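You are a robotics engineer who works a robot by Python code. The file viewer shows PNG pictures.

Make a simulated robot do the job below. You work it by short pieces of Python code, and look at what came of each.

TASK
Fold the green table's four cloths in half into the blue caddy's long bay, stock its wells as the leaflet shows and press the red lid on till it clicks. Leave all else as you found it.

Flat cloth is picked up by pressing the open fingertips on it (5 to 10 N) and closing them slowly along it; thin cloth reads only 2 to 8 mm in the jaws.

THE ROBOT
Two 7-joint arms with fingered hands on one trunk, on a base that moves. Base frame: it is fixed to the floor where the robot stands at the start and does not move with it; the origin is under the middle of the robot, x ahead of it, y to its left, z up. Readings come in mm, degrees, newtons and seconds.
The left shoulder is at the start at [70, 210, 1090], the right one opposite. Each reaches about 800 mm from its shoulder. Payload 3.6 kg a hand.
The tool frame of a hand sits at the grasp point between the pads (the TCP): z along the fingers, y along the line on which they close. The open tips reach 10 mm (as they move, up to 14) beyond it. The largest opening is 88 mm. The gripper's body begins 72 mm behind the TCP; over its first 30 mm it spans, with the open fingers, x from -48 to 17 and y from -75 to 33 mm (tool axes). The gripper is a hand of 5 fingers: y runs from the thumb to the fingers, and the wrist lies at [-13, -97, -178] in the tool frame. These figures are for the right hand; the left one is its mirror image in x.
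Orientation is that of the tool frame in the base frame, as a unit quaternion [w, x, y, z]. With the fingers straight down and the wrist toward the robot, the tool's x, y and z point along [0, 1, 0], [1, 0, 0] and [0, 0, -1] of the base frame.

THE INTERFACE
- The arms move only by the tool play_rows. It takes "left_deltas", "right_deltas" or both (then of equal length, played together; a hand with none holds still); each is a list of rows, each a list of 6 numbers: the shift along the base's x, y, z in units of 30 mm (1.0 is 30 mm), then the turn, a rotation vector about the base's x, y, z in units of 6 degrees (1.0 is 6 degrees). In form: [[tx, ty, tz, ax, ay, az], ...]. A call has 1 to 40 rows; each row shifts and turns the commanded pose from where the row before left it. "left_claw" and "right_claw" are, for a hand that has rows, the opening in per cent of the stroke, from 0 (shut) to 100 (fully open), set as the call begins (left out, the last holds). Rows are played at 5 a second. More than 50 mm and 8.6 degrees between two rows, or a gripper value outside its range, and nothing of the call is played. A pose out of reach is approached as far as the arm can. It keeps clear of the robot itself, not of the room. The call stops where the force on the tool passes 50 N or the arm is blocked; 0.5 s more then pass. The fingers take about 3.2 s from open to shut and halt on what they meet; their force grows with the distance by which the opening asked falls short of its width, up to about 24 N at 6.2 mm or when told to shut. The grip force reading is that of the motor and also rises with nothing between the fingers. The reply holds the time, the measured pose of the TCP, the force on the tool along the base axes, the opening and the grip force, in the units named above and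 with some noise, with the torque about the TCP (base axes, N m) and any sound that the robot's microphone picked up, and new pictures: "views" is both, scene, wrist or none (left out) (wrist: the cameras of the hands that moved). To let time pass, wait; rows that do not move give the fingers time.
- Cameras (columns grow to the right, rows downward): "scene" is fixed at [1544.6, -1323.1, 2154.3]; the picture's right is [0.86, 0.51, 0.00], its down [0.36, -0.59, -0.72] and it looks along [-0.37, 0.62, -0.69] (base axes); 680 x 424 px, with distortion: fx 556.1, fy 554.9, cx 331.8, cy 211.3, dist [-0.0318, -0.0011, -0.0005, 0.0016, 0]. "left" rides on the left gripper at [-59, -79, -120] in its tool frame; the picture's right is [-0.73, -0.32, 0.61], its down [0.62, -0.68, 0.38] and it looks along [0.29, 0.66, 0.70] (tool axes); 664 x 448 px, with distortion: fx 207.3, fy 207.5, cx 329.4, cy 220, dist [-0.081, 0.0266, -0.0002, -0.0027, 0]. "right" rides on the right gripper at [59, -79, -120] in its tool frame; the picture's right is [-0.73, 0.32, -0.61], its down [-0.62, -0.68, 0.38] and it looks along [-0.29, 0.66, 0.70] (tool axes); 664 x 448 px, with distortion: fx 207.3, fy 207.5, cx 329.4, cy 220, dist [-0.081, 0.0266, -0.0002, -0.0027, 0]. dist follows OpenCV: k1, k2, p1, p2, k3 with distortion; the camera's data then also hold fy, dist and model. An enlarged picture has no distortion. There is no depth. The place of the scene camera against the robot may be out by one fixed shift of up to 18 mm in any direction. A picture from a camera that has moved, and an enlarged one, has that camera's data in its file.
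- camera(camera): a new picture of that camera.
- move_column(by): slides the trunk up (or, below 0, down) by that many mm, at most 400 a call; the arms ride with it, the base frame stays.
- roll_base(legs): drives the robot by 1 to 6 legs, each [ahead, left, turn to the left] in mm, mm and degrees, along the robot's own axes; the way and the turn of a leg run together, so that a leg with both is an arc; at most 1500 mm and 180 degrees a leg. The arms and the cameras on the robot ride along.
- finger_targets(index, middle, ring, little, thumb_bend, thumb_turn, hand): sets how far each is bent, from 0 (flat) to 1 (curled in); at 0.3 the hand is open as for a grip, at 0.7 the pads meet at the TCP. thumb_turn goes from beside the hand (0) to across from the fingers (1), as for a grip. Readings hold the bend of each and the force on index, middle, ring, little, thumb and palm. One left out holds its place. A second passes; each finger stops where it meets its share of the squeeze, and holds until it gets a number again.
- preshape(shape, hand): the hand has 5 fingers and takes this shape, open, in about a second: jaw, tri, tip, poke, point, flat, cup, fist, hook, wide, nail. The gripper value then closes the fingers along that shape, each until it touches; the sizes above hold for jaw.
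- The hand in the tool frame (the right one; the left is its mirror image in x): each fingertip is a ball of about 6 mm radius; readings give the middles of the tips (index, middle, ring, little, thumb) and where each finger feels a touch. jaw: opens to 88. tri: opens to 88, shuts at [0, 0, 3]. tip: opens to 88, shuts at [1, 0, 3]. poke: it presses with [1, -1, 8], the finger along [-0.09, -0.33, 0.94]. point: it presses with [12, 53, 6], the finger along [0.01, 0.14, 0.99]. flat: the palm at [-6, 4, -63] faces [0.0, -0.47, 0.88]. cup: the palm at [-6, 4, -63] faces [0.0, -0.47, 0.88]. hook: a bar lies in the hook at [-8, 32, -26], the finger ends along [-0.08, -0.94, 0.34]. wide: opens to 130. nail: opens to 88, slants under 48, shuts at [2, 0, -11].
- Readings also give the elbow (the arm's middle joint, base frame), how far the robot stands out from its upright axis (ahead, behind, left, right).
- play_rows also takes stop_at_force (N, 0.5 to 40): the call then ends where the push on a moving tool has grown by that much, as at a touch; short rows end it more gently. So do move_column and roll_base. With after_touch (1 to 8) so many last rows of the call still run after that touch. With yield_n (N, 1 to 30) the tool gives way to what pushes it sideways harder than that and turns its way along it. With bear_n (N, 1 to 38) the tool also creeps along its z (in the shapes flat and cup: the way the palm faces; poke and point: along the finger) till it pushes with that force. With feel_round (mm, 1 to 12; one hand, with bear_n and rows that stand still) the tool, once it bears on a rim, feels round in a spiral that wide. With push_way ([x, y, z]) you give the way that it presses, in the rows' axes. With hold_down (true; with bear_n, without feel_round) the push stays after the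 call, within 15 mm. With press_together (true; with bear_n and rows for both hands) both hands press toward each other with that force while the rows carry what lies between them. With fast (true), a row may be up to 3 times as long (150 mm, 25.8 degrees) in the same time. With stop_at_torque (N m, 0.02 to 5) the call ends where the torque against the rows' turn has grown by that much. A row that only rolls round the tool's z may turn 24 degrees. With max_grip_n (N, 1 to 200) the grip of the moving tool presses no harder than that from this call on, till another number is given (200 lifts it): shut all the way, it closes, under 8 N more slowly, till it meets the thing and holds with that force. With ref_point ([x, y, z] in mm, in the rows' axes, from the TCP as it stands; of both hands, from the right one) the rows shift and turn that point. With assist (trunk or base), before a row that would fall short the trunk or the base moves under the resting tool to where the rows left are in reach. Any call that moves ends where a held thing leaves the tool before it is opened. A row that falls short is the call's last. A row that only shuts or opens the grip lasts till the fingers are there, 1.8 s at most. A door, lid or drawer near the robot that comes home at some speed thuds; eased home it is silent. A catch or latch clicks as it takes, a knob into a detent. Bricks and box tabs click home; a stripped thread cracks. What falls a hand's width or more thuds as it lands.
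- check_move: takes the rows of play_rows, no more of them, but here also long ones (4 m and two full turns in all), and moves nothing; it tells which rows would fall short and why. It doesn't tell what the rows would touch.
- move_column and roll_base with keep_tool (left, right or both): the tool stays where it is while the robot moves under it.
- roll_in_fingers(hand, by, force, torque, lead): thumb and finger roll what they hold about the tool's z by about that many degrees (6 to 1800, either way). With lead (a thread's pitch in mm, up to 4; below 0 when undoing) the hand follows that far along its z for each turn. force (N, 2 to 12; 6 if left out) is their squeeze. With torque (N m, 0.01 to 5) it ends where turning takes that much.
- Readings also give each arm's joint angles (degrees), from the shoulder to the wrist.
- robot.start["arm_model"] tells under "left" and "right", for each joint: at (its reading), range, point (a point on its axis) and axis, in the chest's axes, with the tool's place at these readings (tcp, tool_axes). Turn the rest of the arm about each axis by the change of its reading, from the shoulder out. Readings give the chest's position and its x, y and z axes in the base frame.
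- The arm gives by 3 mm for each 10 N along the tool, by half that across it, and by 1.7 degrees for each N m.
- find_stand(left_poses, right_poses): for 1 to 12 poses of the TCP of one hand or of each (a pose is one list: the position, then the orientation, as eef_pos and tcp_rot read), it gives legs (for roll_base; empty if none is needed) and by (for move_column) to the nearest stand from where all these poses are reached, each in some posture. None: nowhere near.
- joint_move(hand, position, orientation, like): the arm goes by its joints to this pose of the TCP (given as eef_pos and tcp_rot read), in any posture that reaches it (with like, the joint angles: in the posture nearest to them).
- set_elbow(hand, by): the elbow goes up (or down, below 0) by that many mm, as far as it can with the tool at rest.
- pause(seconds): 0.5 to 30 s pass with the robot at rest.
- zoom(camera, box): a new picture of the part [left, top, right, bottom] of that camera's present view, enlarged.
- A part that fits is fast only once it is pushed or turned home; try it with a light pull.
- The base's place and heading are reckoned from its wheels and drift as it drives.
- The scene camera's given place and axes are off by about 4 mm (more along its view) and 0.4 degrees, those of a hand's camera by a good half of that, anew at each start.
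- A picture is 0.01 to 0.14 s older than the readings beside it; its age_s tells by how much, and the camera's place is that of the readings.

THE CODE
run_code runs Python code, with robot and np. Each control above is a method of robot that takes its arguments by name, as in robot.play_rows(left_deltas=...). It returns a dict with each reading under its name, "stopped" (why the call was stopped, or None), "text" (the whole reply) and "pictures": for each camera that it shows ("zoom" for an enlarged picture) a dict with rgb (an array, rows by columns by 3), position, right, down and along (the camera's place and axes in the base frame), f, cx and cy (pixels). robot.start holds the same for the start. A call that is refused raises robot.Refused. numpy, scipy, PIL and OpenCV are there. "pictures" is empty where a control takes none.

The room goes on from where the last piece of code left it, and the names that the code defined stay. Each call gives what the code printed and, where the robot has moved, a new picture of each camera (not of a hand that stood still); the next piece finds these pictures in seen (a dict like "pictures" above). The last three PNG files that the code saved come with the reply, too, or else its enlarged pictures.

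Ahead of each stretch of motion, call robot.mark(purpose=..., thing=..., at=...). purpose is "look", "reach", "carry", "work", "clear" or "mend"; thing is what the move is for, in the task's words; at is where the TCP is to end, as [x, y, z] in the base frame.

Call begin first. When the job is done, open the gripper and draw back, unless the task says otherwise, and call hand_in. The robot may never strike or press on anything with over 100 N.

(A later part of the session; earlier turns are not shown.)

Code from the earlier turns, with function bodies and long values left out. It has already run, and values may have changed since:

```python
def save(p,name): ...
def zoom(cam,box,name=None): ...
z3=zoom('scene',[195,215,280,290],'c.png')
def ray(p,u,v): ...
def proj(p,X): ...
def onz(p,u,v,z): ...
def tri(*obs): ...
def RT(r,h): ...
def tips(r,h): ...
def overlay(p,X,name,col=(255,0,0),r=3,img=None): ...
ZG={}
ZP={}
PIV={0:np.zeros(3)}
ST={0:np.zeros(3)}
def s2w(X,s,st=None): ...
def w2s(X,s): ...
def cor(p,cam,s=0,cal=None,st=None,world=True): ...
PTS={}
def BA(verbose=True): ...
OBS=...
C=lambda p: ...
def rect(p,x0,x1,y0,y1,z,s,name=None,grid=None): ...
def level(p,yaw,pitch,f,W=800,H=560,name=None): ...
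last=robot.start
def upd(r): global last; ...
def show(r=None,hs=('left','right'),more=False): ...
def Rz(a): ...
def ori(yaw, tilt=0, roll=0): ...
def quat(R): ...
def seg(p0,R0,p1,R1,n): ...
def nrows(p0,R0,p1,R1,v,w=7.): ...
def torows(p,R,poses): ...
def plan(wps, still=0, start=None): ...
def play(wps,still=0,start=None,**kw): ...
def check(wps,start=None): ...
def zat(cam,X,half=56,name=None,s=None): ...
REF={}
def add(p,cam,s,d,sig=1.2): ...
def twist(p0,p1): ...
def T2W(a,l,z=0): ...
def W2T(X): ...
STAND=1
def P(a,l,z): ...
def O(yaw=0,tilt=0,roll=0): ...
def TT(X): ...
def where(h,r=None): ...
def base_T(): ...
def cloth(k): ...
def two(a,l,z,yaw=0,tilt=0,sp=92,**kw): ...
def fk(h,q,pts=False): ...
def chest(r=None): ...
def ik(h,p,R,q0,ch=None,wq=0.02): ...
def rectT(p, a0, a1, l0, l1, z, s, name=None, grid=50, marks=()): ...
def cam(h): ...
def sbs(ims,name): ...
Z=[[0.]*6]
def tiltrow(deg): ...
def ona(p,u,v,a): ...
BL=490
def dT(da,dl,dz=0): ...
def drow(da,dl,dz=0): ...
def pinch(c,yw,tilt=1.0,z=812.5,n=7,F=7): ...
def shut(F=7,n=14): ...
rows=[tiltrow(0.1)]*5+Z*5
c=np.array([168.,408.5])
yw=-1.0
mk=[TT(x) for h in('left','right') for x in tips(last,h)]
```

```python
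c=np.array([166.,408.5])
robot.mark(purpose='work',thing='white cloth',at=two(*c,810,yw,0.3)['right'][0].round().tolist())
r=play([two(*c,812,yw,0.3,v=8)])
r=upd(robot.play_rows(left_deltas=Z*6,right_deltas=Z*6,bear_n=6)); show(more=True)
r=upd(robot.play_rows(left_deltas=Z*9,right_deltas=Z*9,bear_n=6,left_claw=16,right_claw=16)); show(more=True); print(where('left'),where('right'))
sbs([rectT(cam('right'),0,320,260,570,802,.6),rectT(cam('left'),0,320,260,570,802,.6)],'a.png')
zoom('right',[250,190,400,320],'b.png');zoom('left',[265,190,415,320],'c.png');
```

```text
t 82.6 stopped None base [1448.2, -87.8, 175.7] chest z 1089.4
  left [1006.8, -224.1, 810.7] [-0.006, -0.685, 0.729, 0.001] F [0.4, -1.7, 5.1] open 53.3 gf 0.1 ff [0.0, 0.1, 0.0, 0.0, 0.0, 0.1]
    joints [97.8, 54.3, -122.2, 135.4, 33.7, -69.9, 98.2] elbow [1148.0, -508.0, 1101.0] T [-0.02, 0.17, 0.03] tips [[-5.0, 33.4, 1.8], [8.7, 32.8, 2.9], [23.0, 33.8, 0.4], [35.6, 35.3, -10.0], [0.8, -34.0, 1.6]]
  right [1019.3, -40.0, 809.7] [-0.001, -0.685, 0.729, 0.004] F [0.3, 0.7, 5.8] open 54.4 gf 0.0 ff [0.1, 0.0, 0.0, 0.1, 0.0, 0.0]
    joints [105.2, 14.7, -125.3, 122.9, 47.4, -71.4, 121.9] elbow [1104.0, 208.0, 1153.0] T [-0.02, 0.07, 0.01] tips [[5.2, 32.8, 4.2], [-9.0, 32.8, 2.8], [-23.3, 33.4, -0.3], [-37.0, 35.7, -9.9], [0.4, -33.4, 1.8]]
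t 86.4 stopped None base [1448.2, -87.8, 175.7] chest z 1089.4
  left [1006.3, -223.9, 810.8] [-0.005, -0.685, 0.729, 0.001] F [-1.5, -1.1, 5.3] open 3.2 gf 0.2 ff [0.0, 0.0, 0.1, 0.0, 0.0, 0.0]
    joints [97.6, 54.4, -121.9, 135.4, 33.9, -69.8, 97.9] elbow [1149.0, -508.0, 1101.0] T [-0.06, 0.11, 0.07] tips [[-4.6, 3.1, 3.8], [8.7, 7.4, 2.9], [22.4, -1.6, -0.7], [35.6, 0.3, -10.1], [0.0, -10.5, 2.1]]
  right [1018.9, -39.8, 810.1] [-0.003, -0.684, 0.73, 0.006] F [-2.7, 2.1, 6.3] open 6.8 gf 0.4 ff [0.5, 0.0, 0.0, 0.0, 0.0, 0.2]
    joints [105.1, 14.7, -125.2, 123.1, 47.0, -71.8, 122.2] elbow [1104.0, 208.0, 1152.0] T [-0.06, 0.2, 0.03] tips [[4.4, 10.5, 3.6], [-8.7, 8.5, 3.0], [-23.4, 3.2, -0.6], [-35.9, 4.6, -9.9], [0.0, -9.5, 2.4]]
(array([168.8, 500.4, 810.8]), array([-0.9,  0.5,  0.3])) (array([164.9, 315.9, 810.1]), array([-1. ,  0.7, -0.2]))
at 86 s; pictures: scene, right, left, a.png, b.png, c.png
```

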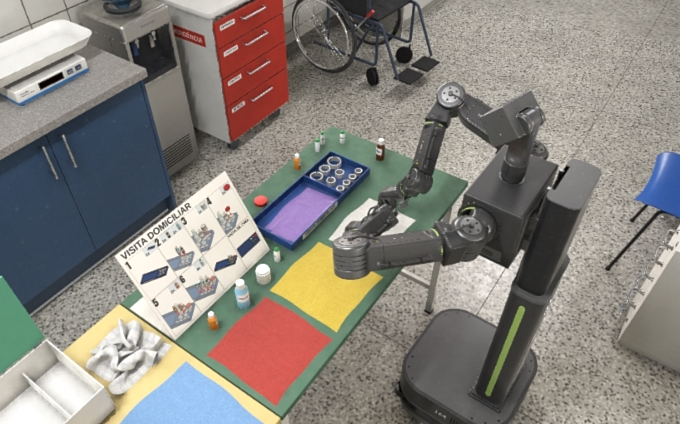

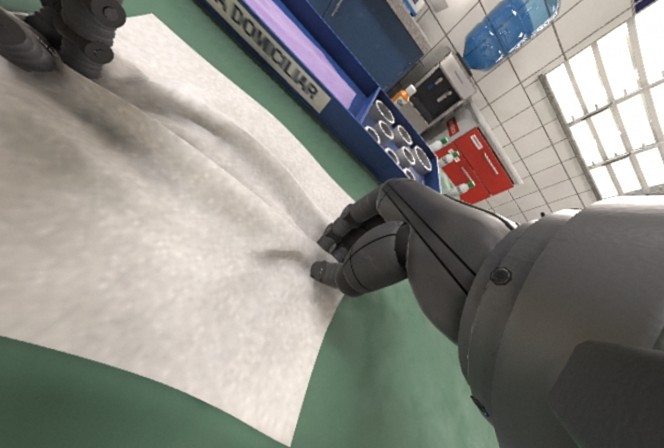

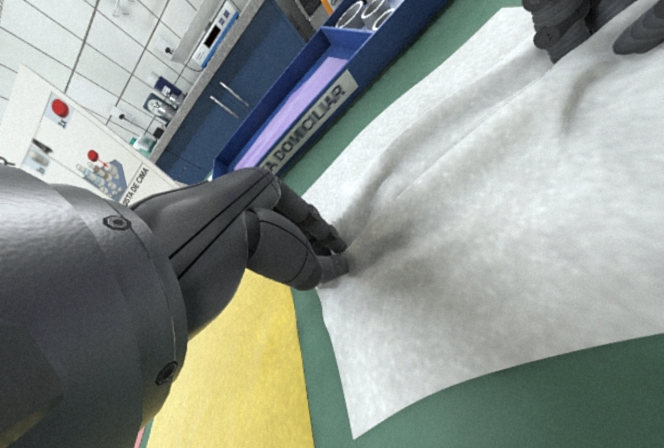

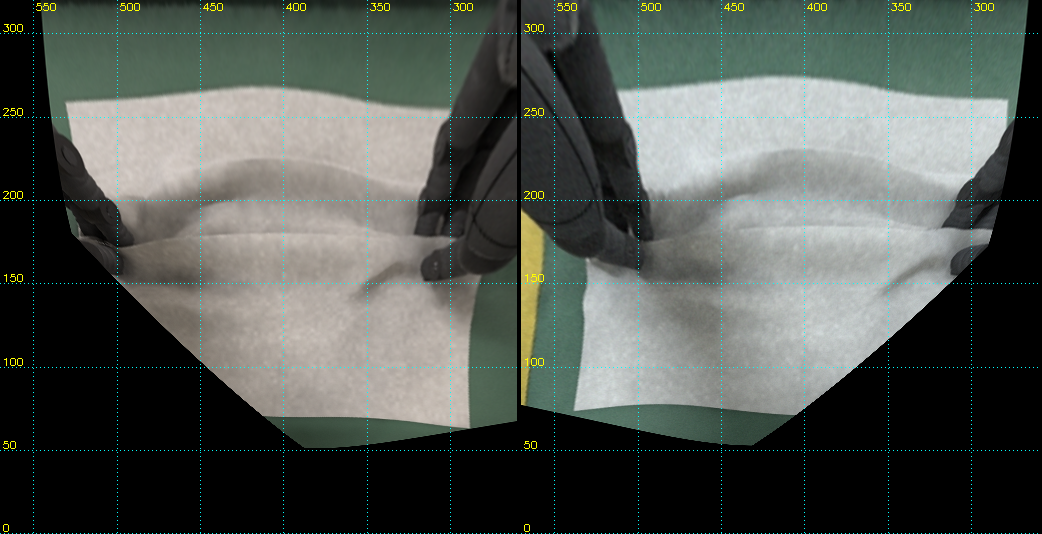

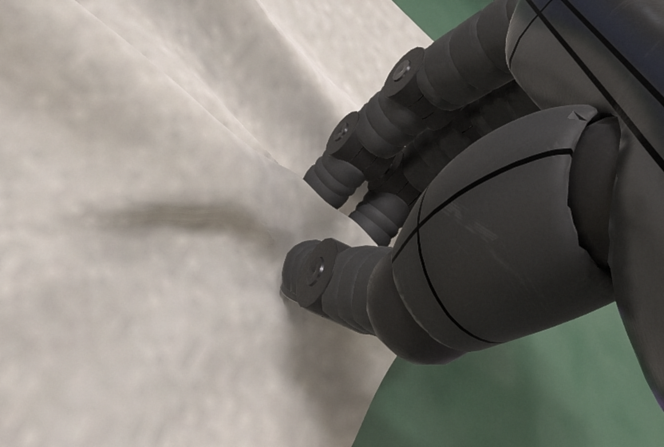

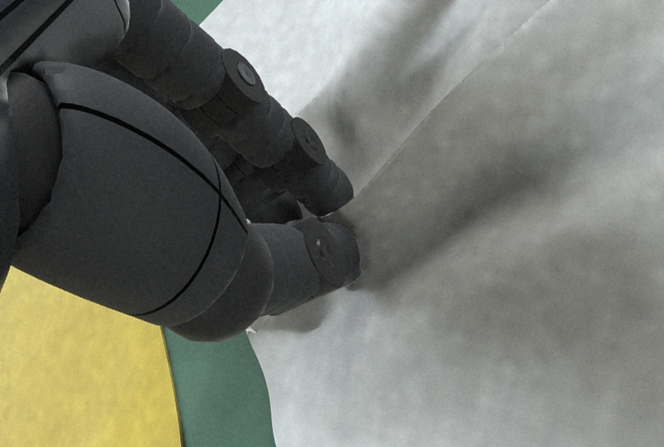

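```python
r=upd(robot.play_rows(left_deltas=Z*7,right_deltas=Z*7,bear_n=3,left_claw=0,right_claw=0)); show(more=True)
def thumb_ok(h): 
    t=last[h+'_fingertips']; return t[4][1]<t[0][1]-4 and t[4][2]>-3.2
print(thumb_ok('left'),thumb_ok('right'))
if thumb_ok('left') and thumb_ok('right'):
    robot.mark(purpose='carry',thing='white cloth',at=two(c[0]+50,c[1]+20,985,yw,12)['right'][0].round().tolist())
    r=play([two(*c,835,yw,1,v=9),two(c[0]+12,c[1]+5,900,yw,4,v=17),two(c[0]+50,c[1]+20,985,yw,12,v=22)]); show(more=True); print(where('left'),where('right'))
za1=zoom('right',[100,170,400,400],'a.png');za2=zoom('left',[280,170,600,400],'b.png');za3=zoom('scene',[315,155,428,245],'c.png')
```

```text
t 88.9 stopped None base [1448.2, -87.8, 175.7] chest z 1089.3
  left [1008.0, -223.3, 811.5] [-0.004, -0.684, 0.73, 0.0] F [1.6, -0.3, 3.2] open 0.0 gf 23.9 ff [0.1, 0.0, 0.1, 0.0, 0.0, 0.1]
    joints [97.6, 54.5, -121.8, 135.5, 34.2, -69.9, 97.8] elbow [1149.0, -508.0, 1101.0] T [-0.04, -0.02, 0.02] tips [[-6.5, 3.7, 3.8], [8.3, 2.6, 1.4], [22.4, -1.6, -0.7], [35.9, 0.4, -9.6], [-0.6, -5.6, 0.6]]
  right [1019.7, -39.0, 810.1] [0.0, -0.684, 0.73, 0.004] F [0.9, 3.6, 3.7] open 0.4 gf 23.5 ff [0.3, 0.0, 0.0, 0.0, 0.1, 0.1]
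    joints [105.1, 14.8, -125.2, 123.0, 47.3, -71.7, 121.8] elbow [1104.0, 208.0, 1152.0] T [-0.1, 0.12, 0.05] tips [[3.8, 8.0, 1.9], [-10.0, 3.3, 2.2], [-22.5, 0.7, 0.1], [-34.4, 2.3, -9.8], [1.2, -1.5, 0.0]]
True True
t 92.2 stopped None base [1448.2, -87.8, 175.7] chest z 1090.2
  left [955.4, -242.2, 983.8] [-0.071, -0.68, 0.726, 0.077] F [1.0, 0.4, 0.8] open 0.0 gf 23.8 ff [0.0, 0.0, 0.0, 0.0, 0.0, 0.1]
    joints [118.9, 62.1, -111.0, 135.4, 53.9, -71.7, 81.8] elbow [1194.0, -535.0, 1162.0] T [-0.05, 0.02, 0.05] tips [[-6.5, 3.7, 3.8], [8.3, 2.6, 1.4], [22.4, -1.6, -0.7], [35.9, 0.4, -9.6], [-0.6, -5.6, 0.6]]
  right [968.5, -59.1, 983.6] [-0.072, -0.681, 0.725, 0.077] F [-0.5, -0.1, -1.7] open 0.0 gf 24.3 ff [0.0, 0.0, 0.0, 0.0, 0.1, 0.0]
    joints [130.0, 14.1, -118.7, 120.2, 65.1, -68.4, 112.8] elbow [1159.0, 199.0, 1275.0] T [-0.01, 0.07, 0.02] tips [[5.6, 7.9, 4.3], [-10.3, 3.6, 3.3], [-22.8, 0.6, 0.6], [-34.4, 2.3, -9.8], [1.2, -1.5, 0.0]]
(array([218.8, 521.1, 983.8]), array([-1.1, 12. , -0.1])) (array([214.3, 337.5, 983.6]), array([-0.9, 12.1, -0. ]))
at 93 s; pictures: scene, right, left, a.png, b.png, c.png
```

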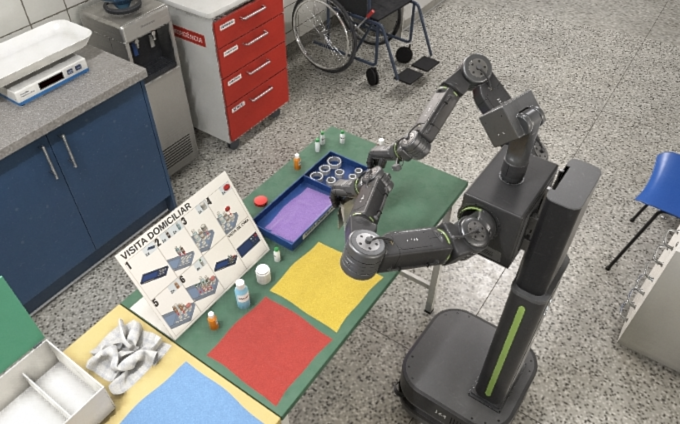

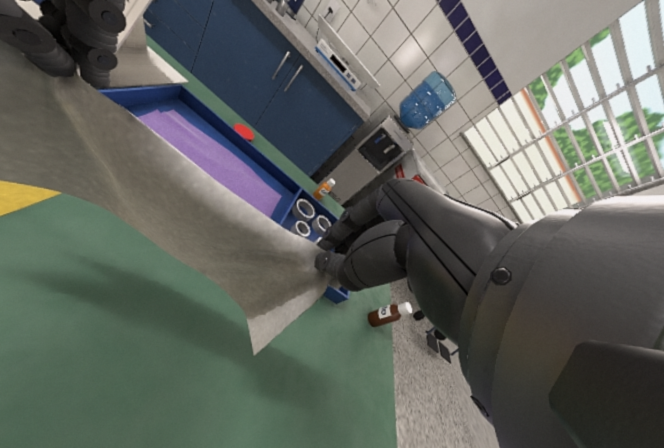

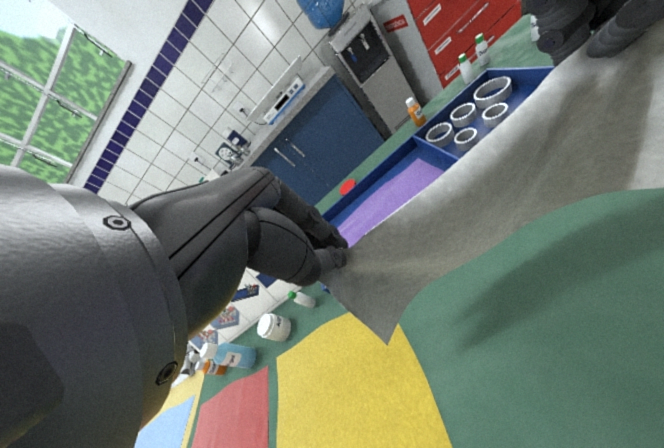

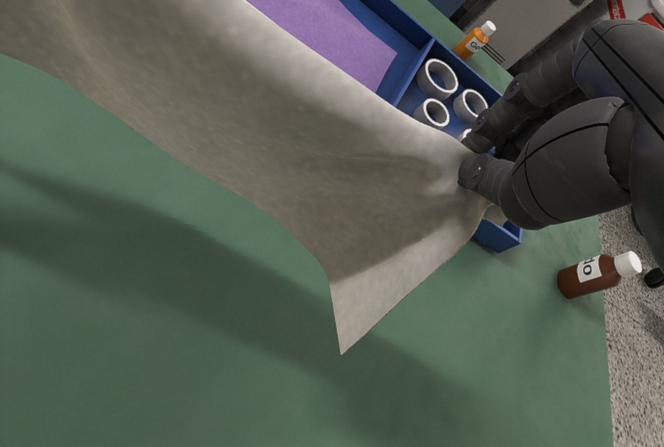

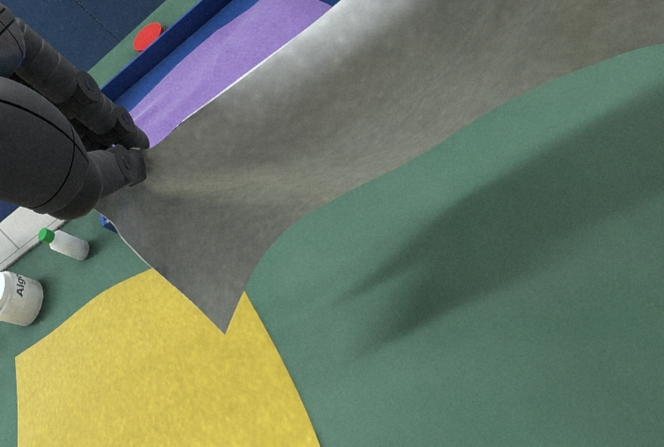

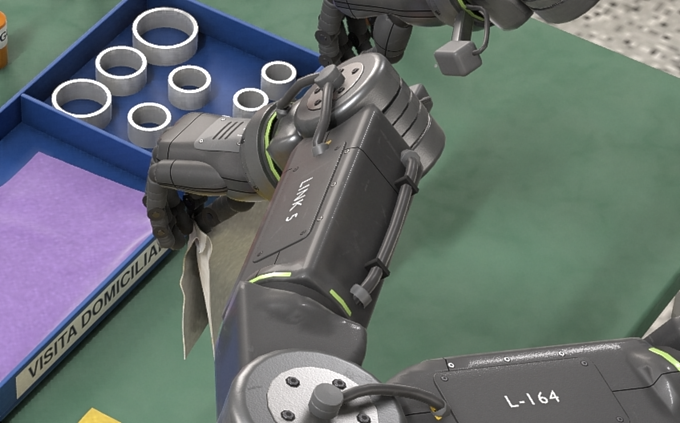

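```python
robot.mark(purpose='carry',thing='white cloth',at=two(490,BL,940,0,28)['right'][0].round().tolist())
mv=[two(330,465,988,0,18,v=38),two(440,BL-2,983,0,24,v=35),two(478,BL,965,0,27,v=22),two(490,BL,940,0,28,v=14)]
r=play(mv); show(); print(where('left'),where('right'))
za1=zoom('right',[100,200,380,400],'a.png');za2=zoom('left',[300,200,620,420],'b.png');za3=zoom('scene',[235,155,348,245],'c.png')
```

```text
t 96.1 stopped None base [1448.2, -87.8, 175.7] chest z 1090.6
  left [681.6, -290.4, 939.8] [-0.168, -0.671, 0.701, 0.173] F [0.6, -0.4, 2.5] open 0.0 gf 24.5 ff [0.0, 0.0, 0.0, 0.0, 0.0, 0.1]
  right [689.6, -106.5, 939.6] [-0.168, -0.669, 0.704, 0.173] F [-1.6, -0.9, -1.2] open 0.0 gf 24.1 ff [0.0, 0.0, 0.0, 0.0, 0.1, 0.0]
(array([490. , 582.1, 939.8]), array([ 0.2, 27.9,  0.2])) (array([490.7, 398. , 939.6]), array([-0.1, 27.9,  0.3]))
at 97 s; pictures: scene, right, left, a.png, b.png, c.png
```

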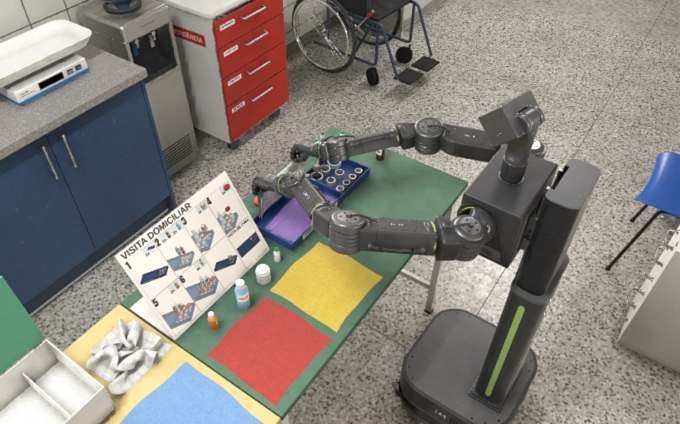

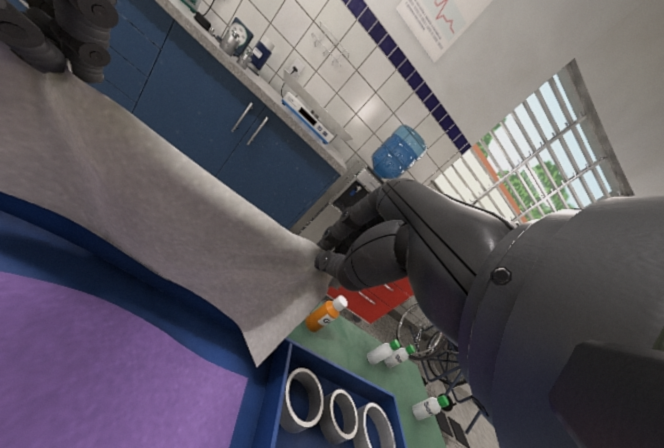

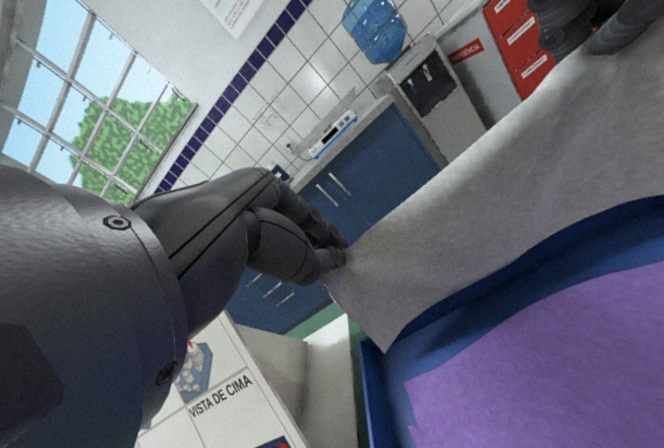

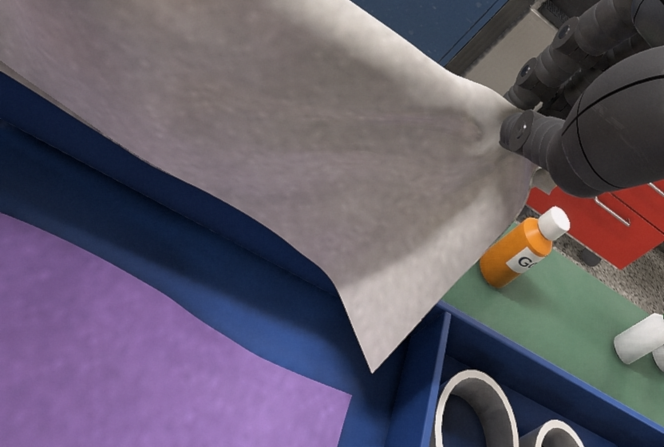

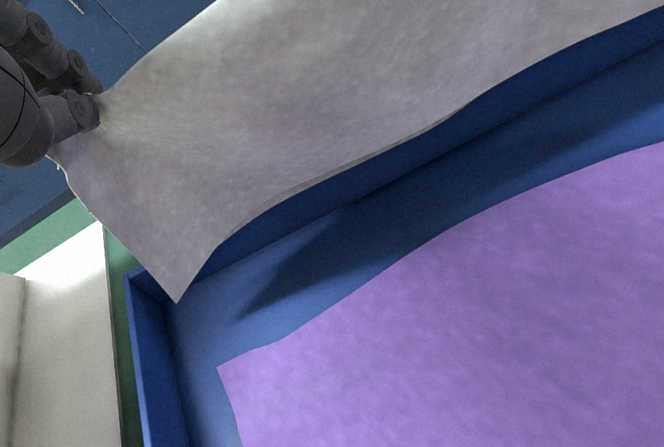

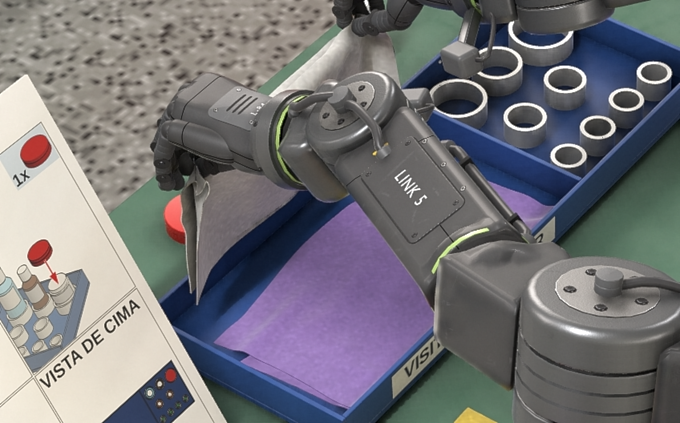

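```python
X,e=tri((cor(za2,'left',1),177,303),(C(za3),197,305)); print(W2T(X),e)
robot.mark(purpose='work',thing='white cloth',at=two(380,BL,843,0,22)['right'][0].round().tolist())
r=play([two(488,BL,924,0,29,v=12),two(478,BL,910,0,30,v=10),two(445,BL,888,0,30,v=13),two(412,BL,864,0,27,v=13),two(385,BL,845,0,24,v=11)]); show(); print(where('left'),where('right'))
za3=zoom('scene',[235,165,348,255],'c.png')
sbs([rectT(cam('right'),300,520,320,660,812,.6),rectT(cam('left'),300,520,320,660,812,.6)],'a.png')
```

```text
[474.5 612.5 840.9] [0.2, 0.2]
t 100.9 stopped None base [1448.2, -87.8, 175.7] chest z 1092.8
  left [786.5, -295.2, 844.1] [-0.141, -0.676, 0.707, 0.151] F [0.2, 0.2, 2.4] open 0.0 gf 23.7 ff [0.0, 0.0, 0.1, 0.0, 0.1, 0.0]
  right [795.8, -111.0, 845.2] [-0.143, -0.675, 0.707, 0.152] F [-1.0, -0.8, -0.6] open 0.0 gf 23.9 ff [0.1, 0.0, 0.0, 0.0, 0.0, 0.0]
(array([385. , 582. , 844.1]), array([ 0.1, 23.9, -0.3])) (array([384.4, 397.5, 845.2]), array([ 0. , 24.1, -0.2]))
at 101 s; pictures: scene, right, left, c.png, a.png
```

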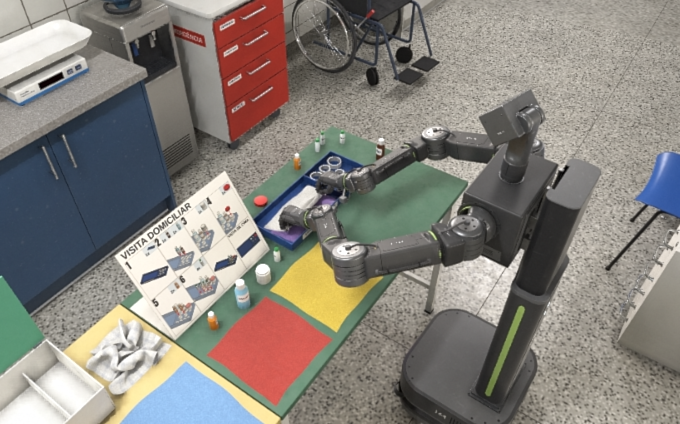

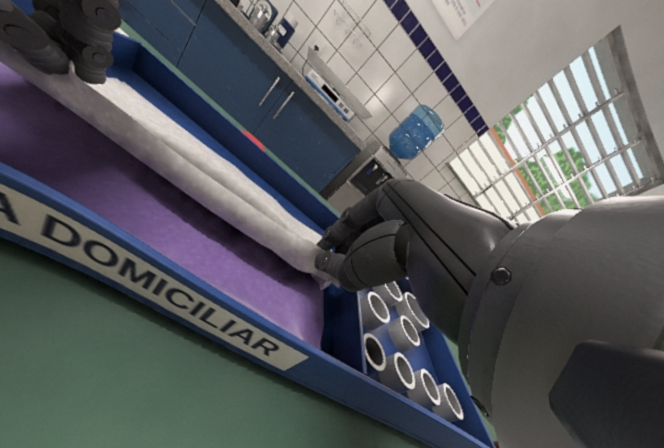

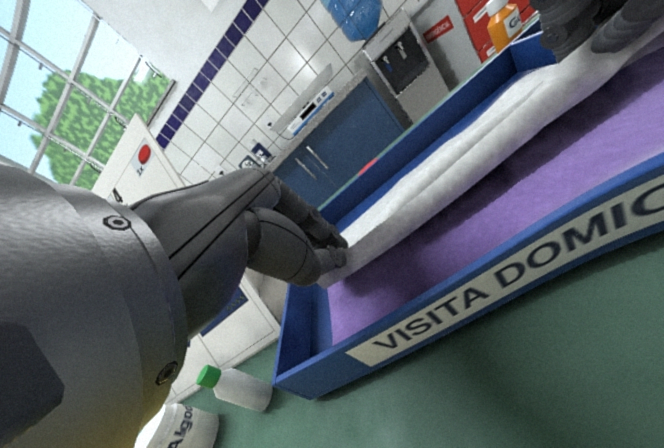

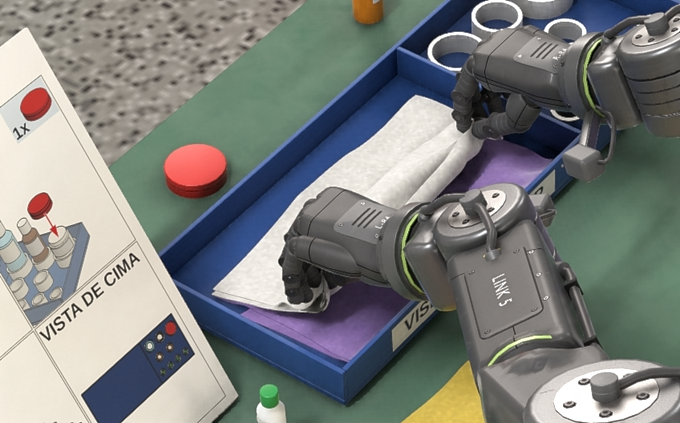

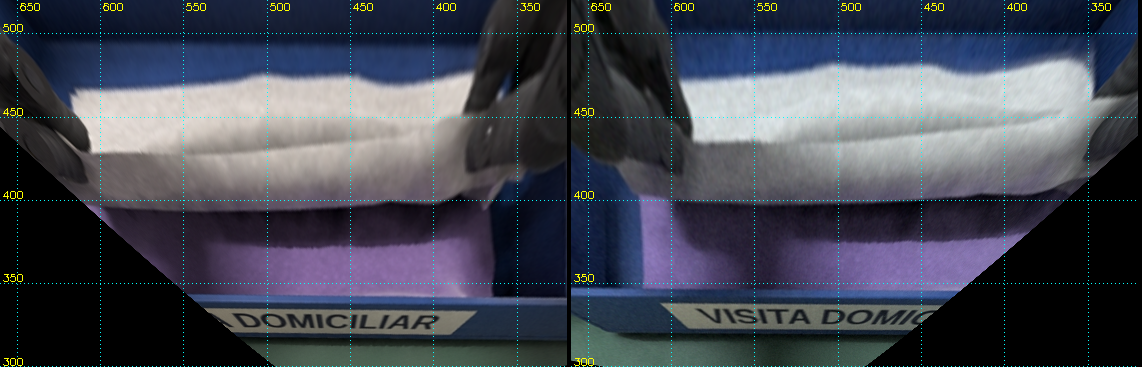

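```python
robot.mark(purpose='clear',thing='white cloth',at=two(320,BL,905,0,15)['right'][0].round().tolist())
r=play([two(378,BL,845,0,26,n=5)],left_claw=34,right_claw=34); show()
r=play([two(366,BL,866,0,24,v=11),two(325,BL,905,0,15,v=20),two(250,BL,905,0,6,v=30)],left_claw=62,right_claw=62); show()
za3=zoom('scene',[235,165,348,255],'c.png')
sbs([rectT(cam('right'),300,520,320,660,814,.6),rectT(C(za3),300,520,320,660,817,.6)],'a.png')
```

```text
t 102.6 stopped None base [1448.2, -87.8, 175.7] chest z 1092.8
  left [793.4, -296.1, 845.3] [-0.156, -0.673, 0.705, 0.161] F [0.3, 0.3, 2.4] open 30.6 gf 0.0 ff [0.0, 0.0, 0.0, 0.0, 0.0, 0.1]
  right [801.6, -112.4, 844.7] [-0.156, -0.673, 0.705, 0.159] F [-1.3, -0.6, -1.1] open 29.2 gf 0.0 ff [0.0, 0.0, 0.0, 0.0, 0.0, 0.0]
t 104.9 stopped None base [1448.2, -87.8, 175.7] chest z 1090.4
  left [921.6, -300.9, 904.6] [-0.036, -0.689, 0.723, 0.039] F [0.6, 0.0, 1.0] open 53.3 gf 0.0 ff [0.0, 0.1, 0.0, 0.0, 0.0, 0.1]
  right [930.3, -117.3, 905.2] [-0.039, -0.69, 0.721, 0.042] F [0.1, 0.0, -0.9] open 55.4 gf 0.1 ff [0.0, 0.1, 0.0, 0.1, 0.0, 0.0]
at 105 s; pictures: scene, right, left, c.png, a.png
```

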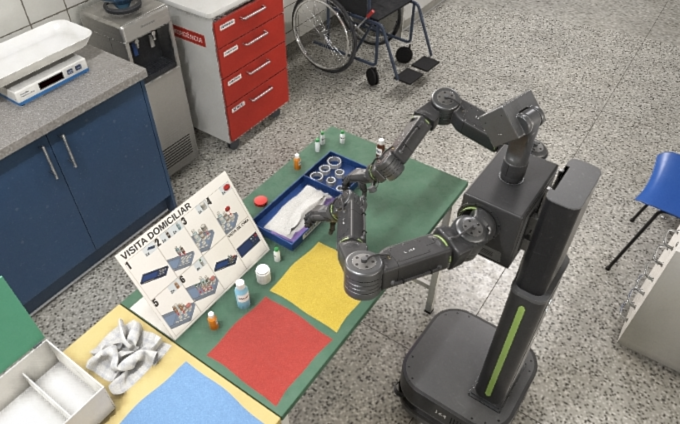

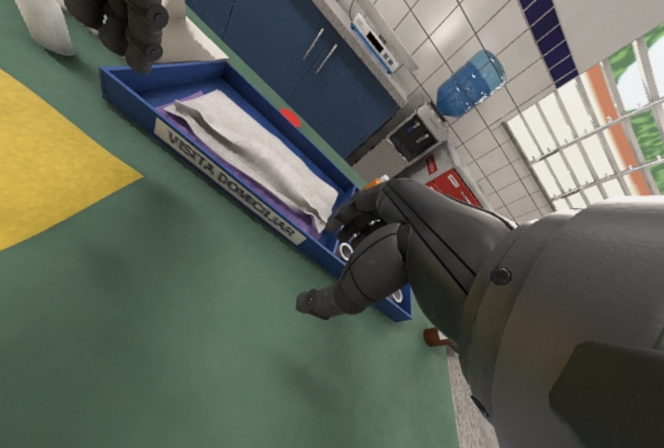

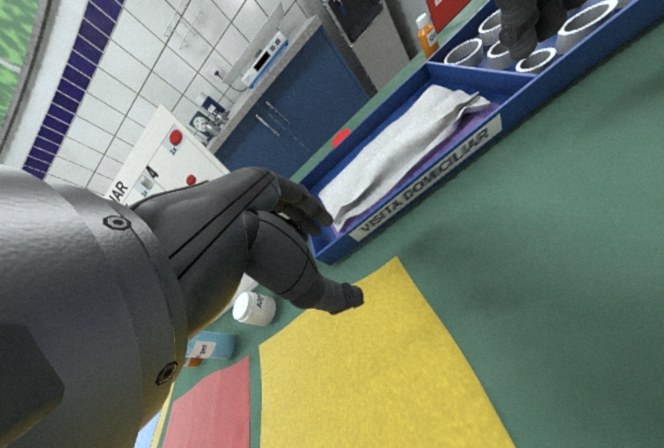

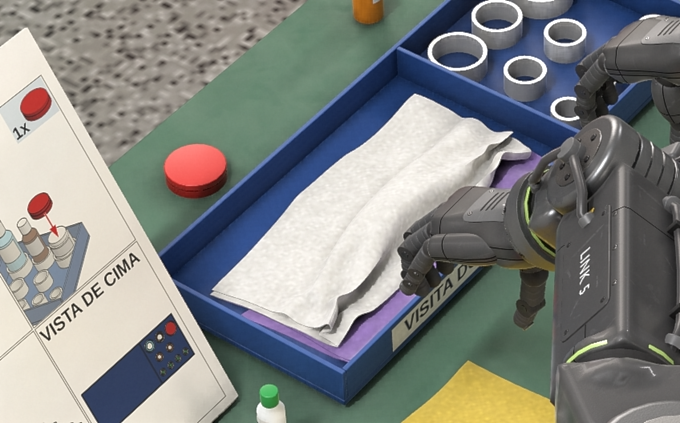

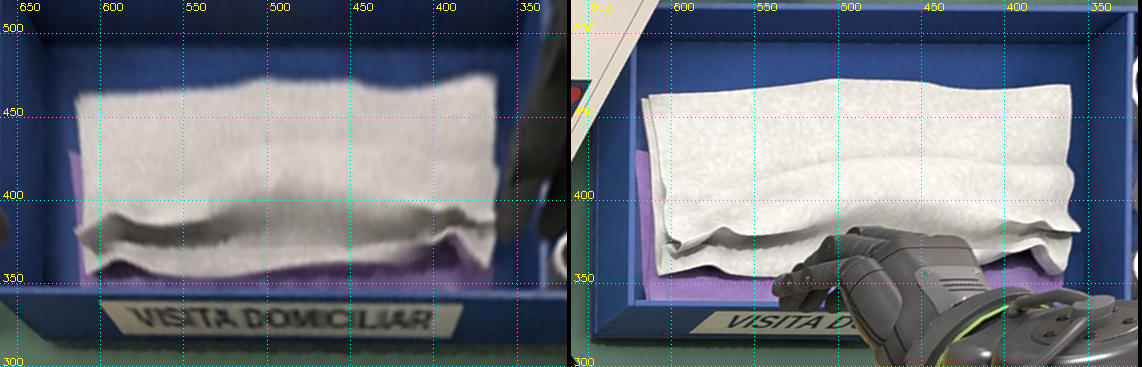

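```python
def drive(a,l,dh=0.,**kw):
    global STAND
    (a0,l0),h0=base_T(); b=last['robot x, y, heading']; t=P(a,l,0)
    leg=twist(b,[t[0],t[1],b[2]+dh])
    r=upd(robot.roll_base(legs=[leg],**kw))
    b=last['robot x, y, heading']; s=max(ST)+1; piv=np.array([b[0],b[1],0.]); w=s2w(piv,STAND)
    PIV[s]=piv; ST[s]=np.array([w[0]-piv[0],w[1]-piv[1],ST[STAND][2]]); STAND=s
    print('leg',np.round(leg),'stopped',r['stopped'],'base',base_T()); return r
cy,ywy=cloth('y')
robot.mark(purpose='reach',thing='yellow cloth',at=two(*cy,812,ywy)['right'][0].round().tolist())
r=play([two(178,BL,885,-2,0.5,v=25)])
r=drive(-266,343.5+193); show(); print(where('left'),where('right'))
```

```text
leg [ -5. 193.   0.] stopped None base (array([-271.2,  538.8]), np.float64(-1.59892311083874))
t 108.4 stopped None base [1444.0, -283.0, 175.7] chest z 1088.9
  left [979.8, -502.8, 885.2] [-0.003, -0.678, 0.735, 0.003] F [0.9, 0.0, 0.1] open 53.3 gf 0.1 ff [0.1, 0.0, 0.0, 0.0, 0.1, 0.0]
  right [995.5, -319.7, 885.4] [0.001, -0.677, 0.736, 0.001] F [0.1, 0.4, -0.5] open 55.4 gf 0.0 ff [0.0, 0.0, 0.0, 0.0, 0.1, 0.1]
(array([182.1, 780.2, 885.2]), array([-1.9,  0.5,  0. ])) (array([175.1, 596.6, 885.4]), array([-2.1,  0. , -0.2]))
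at 108 s; pictures: scene, right, left
```

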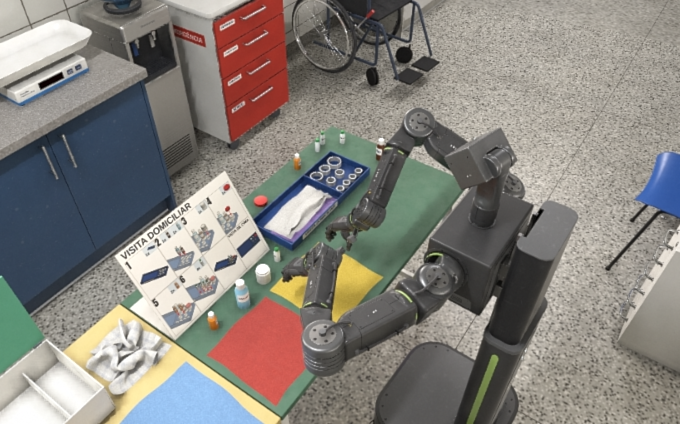

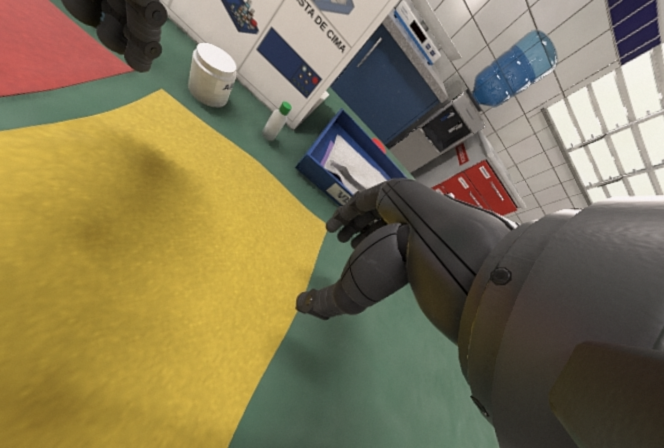

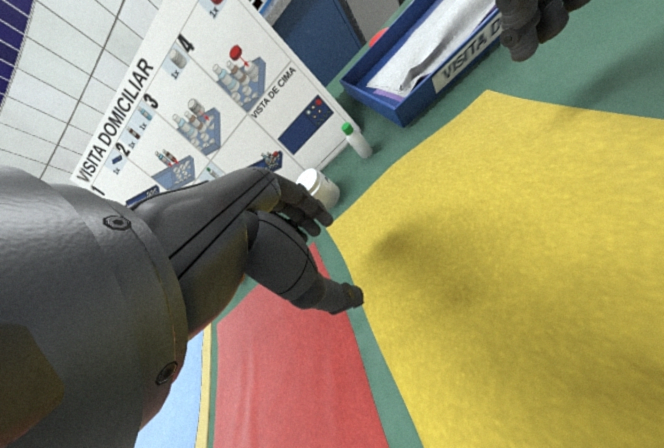

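```python
R3=seen['right'];L3=seen['left']
zl7=zoom('left',[150,0,400,190],'b.png'); zr7=zoom('right',[130,30,400,210],'c.png')
add(R3,'right',STAND,{'yNR':(162,89),'cFR':(296,168),'cNR':(341,110)},0.7); add(L3,'left',STAND,{'yNL':(488,90),'yNR':(327,229),'cFR':(340,83)},0.7)
ZP['table']=(801.3,0.3)
g=BA()
cy,ywy=cloth('y'); print(cy,ywy)
w=two(cy[0]+4,cy[1]-3,822,-2,0.3)
mk=[TT(x) for h in('left','right') for x in np.array(last[h+'_fingertips'])@w[h][1].T+w[h][0]]
sbs([rectT(cor(R3,'right',STAND),0,320,530,840,801.3,.7,marks=mk),rectT(cor(L3,'left',STAND),0,320,530,840,801.3,.7,marks=mk),rectT(C(REF['y']),0,320,530,840,801.3,.7,marks=mk)],'a.png')
```

```text
{'scene': [-4.17, 9.92, 6.38, -0.17, 0.0, 0.23], 'left': [0.64, 1.4, 1.58, -0.24, 0.35, -0.12], 'right': [-1.13, -2.25, -1.91, -0.37, 0.32, 0.15]} {0: [0.0, 0.0, 0.0], 1: [-26.27, -13.5, -0.93], 2: [-29.69, -8.61, -1.07]} {'rim': np.float64(836.2), 'sal': np.float64(858.9), 'table': np.float64(801.4), 'well': np.float64(827.2)} rms 5.36
bad [('cNL', 'left', [-0.9, 2.5]), ('orA', 'right', [1.8, 2.5]), ('lid', 'right', [-0.6, -2.8]), ('pFL', 'right', [-3.2, -0.6]), ('cFR', 'right', [17.5, -19.7]), ('cFR', 'left', [80.6, 37.4])]
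[157.1 685. ] -2.6459069407156663
at 108 s; pictures: b.png, c.png, a.png
```

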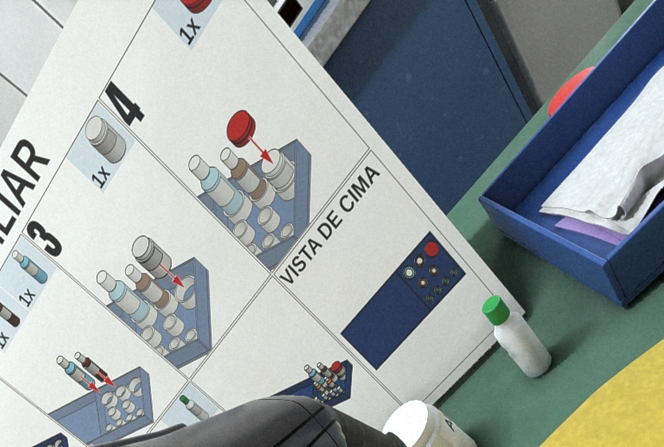

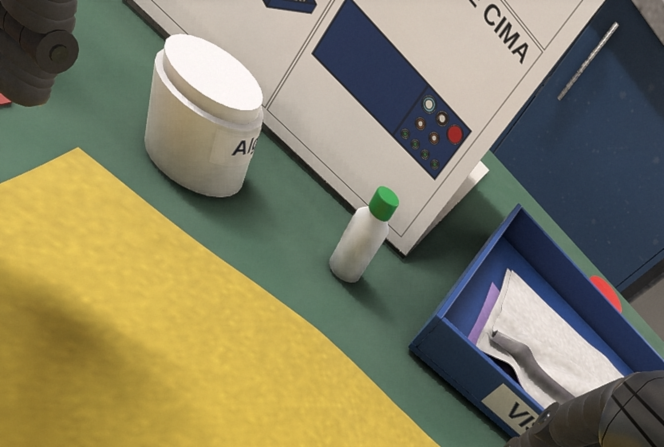

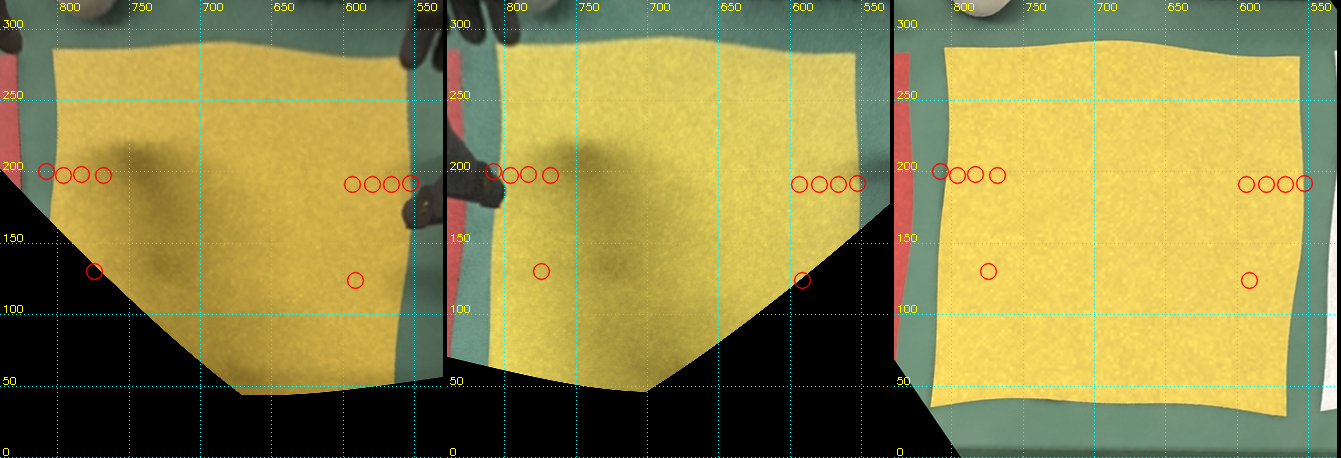

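```python
OBS[:]=[o for o in OBS if not(o[2]==STAND and o[3] in('cFR','cNR'))]
add(zr7,'right',STAND,{'cFR':(437,317),'cNR':(519,205),'salD':(387,195),'jar':(213,71),'yNR':(78,148)}); add(zl7,'left',STAND,{'cNR':(479,198),'cFR':(604,263),'salD':(493,304)})
add(z3,'scene',0,{'salD':(559,187)}); add(REF['left_items'],'scene',0,{'jar':(423,125)}); ZG['salD']='sal'
g=BA(); print(W2T(PTS['jar']),W2T(PTS['salD']))
c=np.array([164.,681.]); yw=-2.2
robot.mark(purpose='reach',thing='yellow cloth',at=two(*c,810,yw,0.3)['right'][0].round().tolist())
def gather(c,yw,tilt=0.4):
    r=play([two(*c,832,yw,tilt,v=20),two(*c,812,yw,tilt,v=8)])
    r=upd(robot.play_rows(left_deltas=Z*6,right_deltas=Z*6,bear_n=6)); show(more=True)
    return r
def stage1(thing):
    robot.mark(purpose='work',thing=thing,at=last['right_eef_pos'])
    r=upd(robot.play_rows(left_deltas=Z*9,right_deltas=Z*9,bear_n=6,left_claw=16,right_claw=16)); show(more=True); print(where('left'),where('right'))
gather(c,yw); stage1('yellow cloth')
sbs([rectT(cam('right'),0,320,530,840,801.3,.6),rectT(cam('left'),0,320,530,840,801.3,.6)],'a.png')
zoom('right',[250,190,400,320],'b.png');zoom('left',[265,190,415,320],'c.png');
```

```text
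{'scene': [-3.44, 9.83, 6.63, -0.18, -0.02, 0.25], 'left': [0.8, 1.34, 1.45, -0.24, 0.34, -0.1], 'right': [-1.06, -2.28, -2.04, -0.4, 0.31, 0.16]} {0: [0.0, 0.0, 0.0], 1: [-26.39, -13.87, -0.94], 2: [-29.89, -11.06, -1.28]} {'rim': np.float64(836.2), 'sal': np.float64(858.6), 'table': np.float64(801.4), 'well': np.float64(827.1)} rms 0.88
bad [('orA', 'right', [1.9, 2.6]), ('orB', 'right', [2.5, 1.2]), ('s3', 'right', [2.5, 1.0]), ('lid', 'right', [-0.5, -2.8]), ('pFL', 'right', [-3.3, -0.7])]
[329.1 779.9 849.9] [342.2 695.1 858.2]
t 111.7 stopped None base [1444.0, -283.1, 175.7] chest z 1089.0
  left [997.4, -501.6, 810.5] [-0.004, -0.678, 0.735, 0.003] F [-0.5, -0.9, 4.9] open 53.6 gf 0.2 ff [0.0, 0.1, 0.1, 0.1, 0.0, 0.0]
    joints [92.0, 74.8, -115.7, 135.8, 34.1, -60.6, 78.8] elbow [1227.0, -766.0, 1080.0] T [-0.07, 0.11, 0.05] tips [[-5.0, 33.0, 2.5], [9.3, 34.0, 2.4], [23.4, 32.4, -0.6], [35.4, 34.8, -10.3], [-0.3, -33.8, 2.2]]
  right [1011.9, -318.1, 809.4] [-0.003, -0.676, 0.737, 0.002] F [0.4, 1.6, 6.0] open 53.3 gf 0.1 ff [0.0, 0.0, 0.0, 0.0, 0.0, 0.1]
    joints [104.7, -0.8, -121.8, 112.2, 55.7, -72.8, 125.5] elbow [1085.0, -73.0, 1152.0] T [0.02, 0.1, -0.02] tips [[4.6, 33.3, 2.3], [-8.7, 33.6, 3.2], [-22.9, 34.4, -0.2], [-36.2, 35.0, -10.3], [0.2, -34.1, 2.1]]
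t 114.9 stopped None base [1444.0, -283.1, 175.7] chest z 1089.1
  left [996.6, -500.9, 810.4] [-0.004, -0.677, 0.735, 0.006] F [-1.5, 1.0, 6.3] open 5.0 gf 0.5 ff [0.0, 0.0, 0.0, 0.0, 0.0, 0.1]
    joints [91.8, 74.8, -115.5, 135.7, 33.9, -60.4, 79.0] elbow [1227.0, -766.0, 1080.0] T [0.04, 0.05, 0.02] tips [[-4.5, 3.8, 2.8], [8.8, 6.5, 2.8], [23.3, 0.0, 0.8], [36.1, 1.4, -10.0], [0.0, -10.8, 2.4]]
  right [1011.2, -318.6, 810.0] [-0.005, -0.679, 0.734, 0.003] F [-2.6, -2.5, 5.9] open 5.8 gf 0.9 ff [0.0, 0.1, 0.0, 0.0, 0.0, 0.1]
    joints [104.7, -0.6, -121.8, 112.4, 55.1, -72.7, 125.4] elbow [1085.0, -72.0, 1152.0] T [-0.06, 0.11, -0.01] tips [[5.0, 4.0, 3.9], [-8.9, 11.3, 3.0], [-22.6, 2.6, 1.1], [-36.5, 4.2, -9.7], [0.6, -9.0, 2.1]]
(array([168.4, 771.5, 810.4]), array([-2.4,  0.8, -0.1])) (array([161.2, 588.8, 810. ]), array([-2.1,  0.6,  0.2]))
at 115 s; pictures: scene, right, left, a.png, b.png, c.png
```

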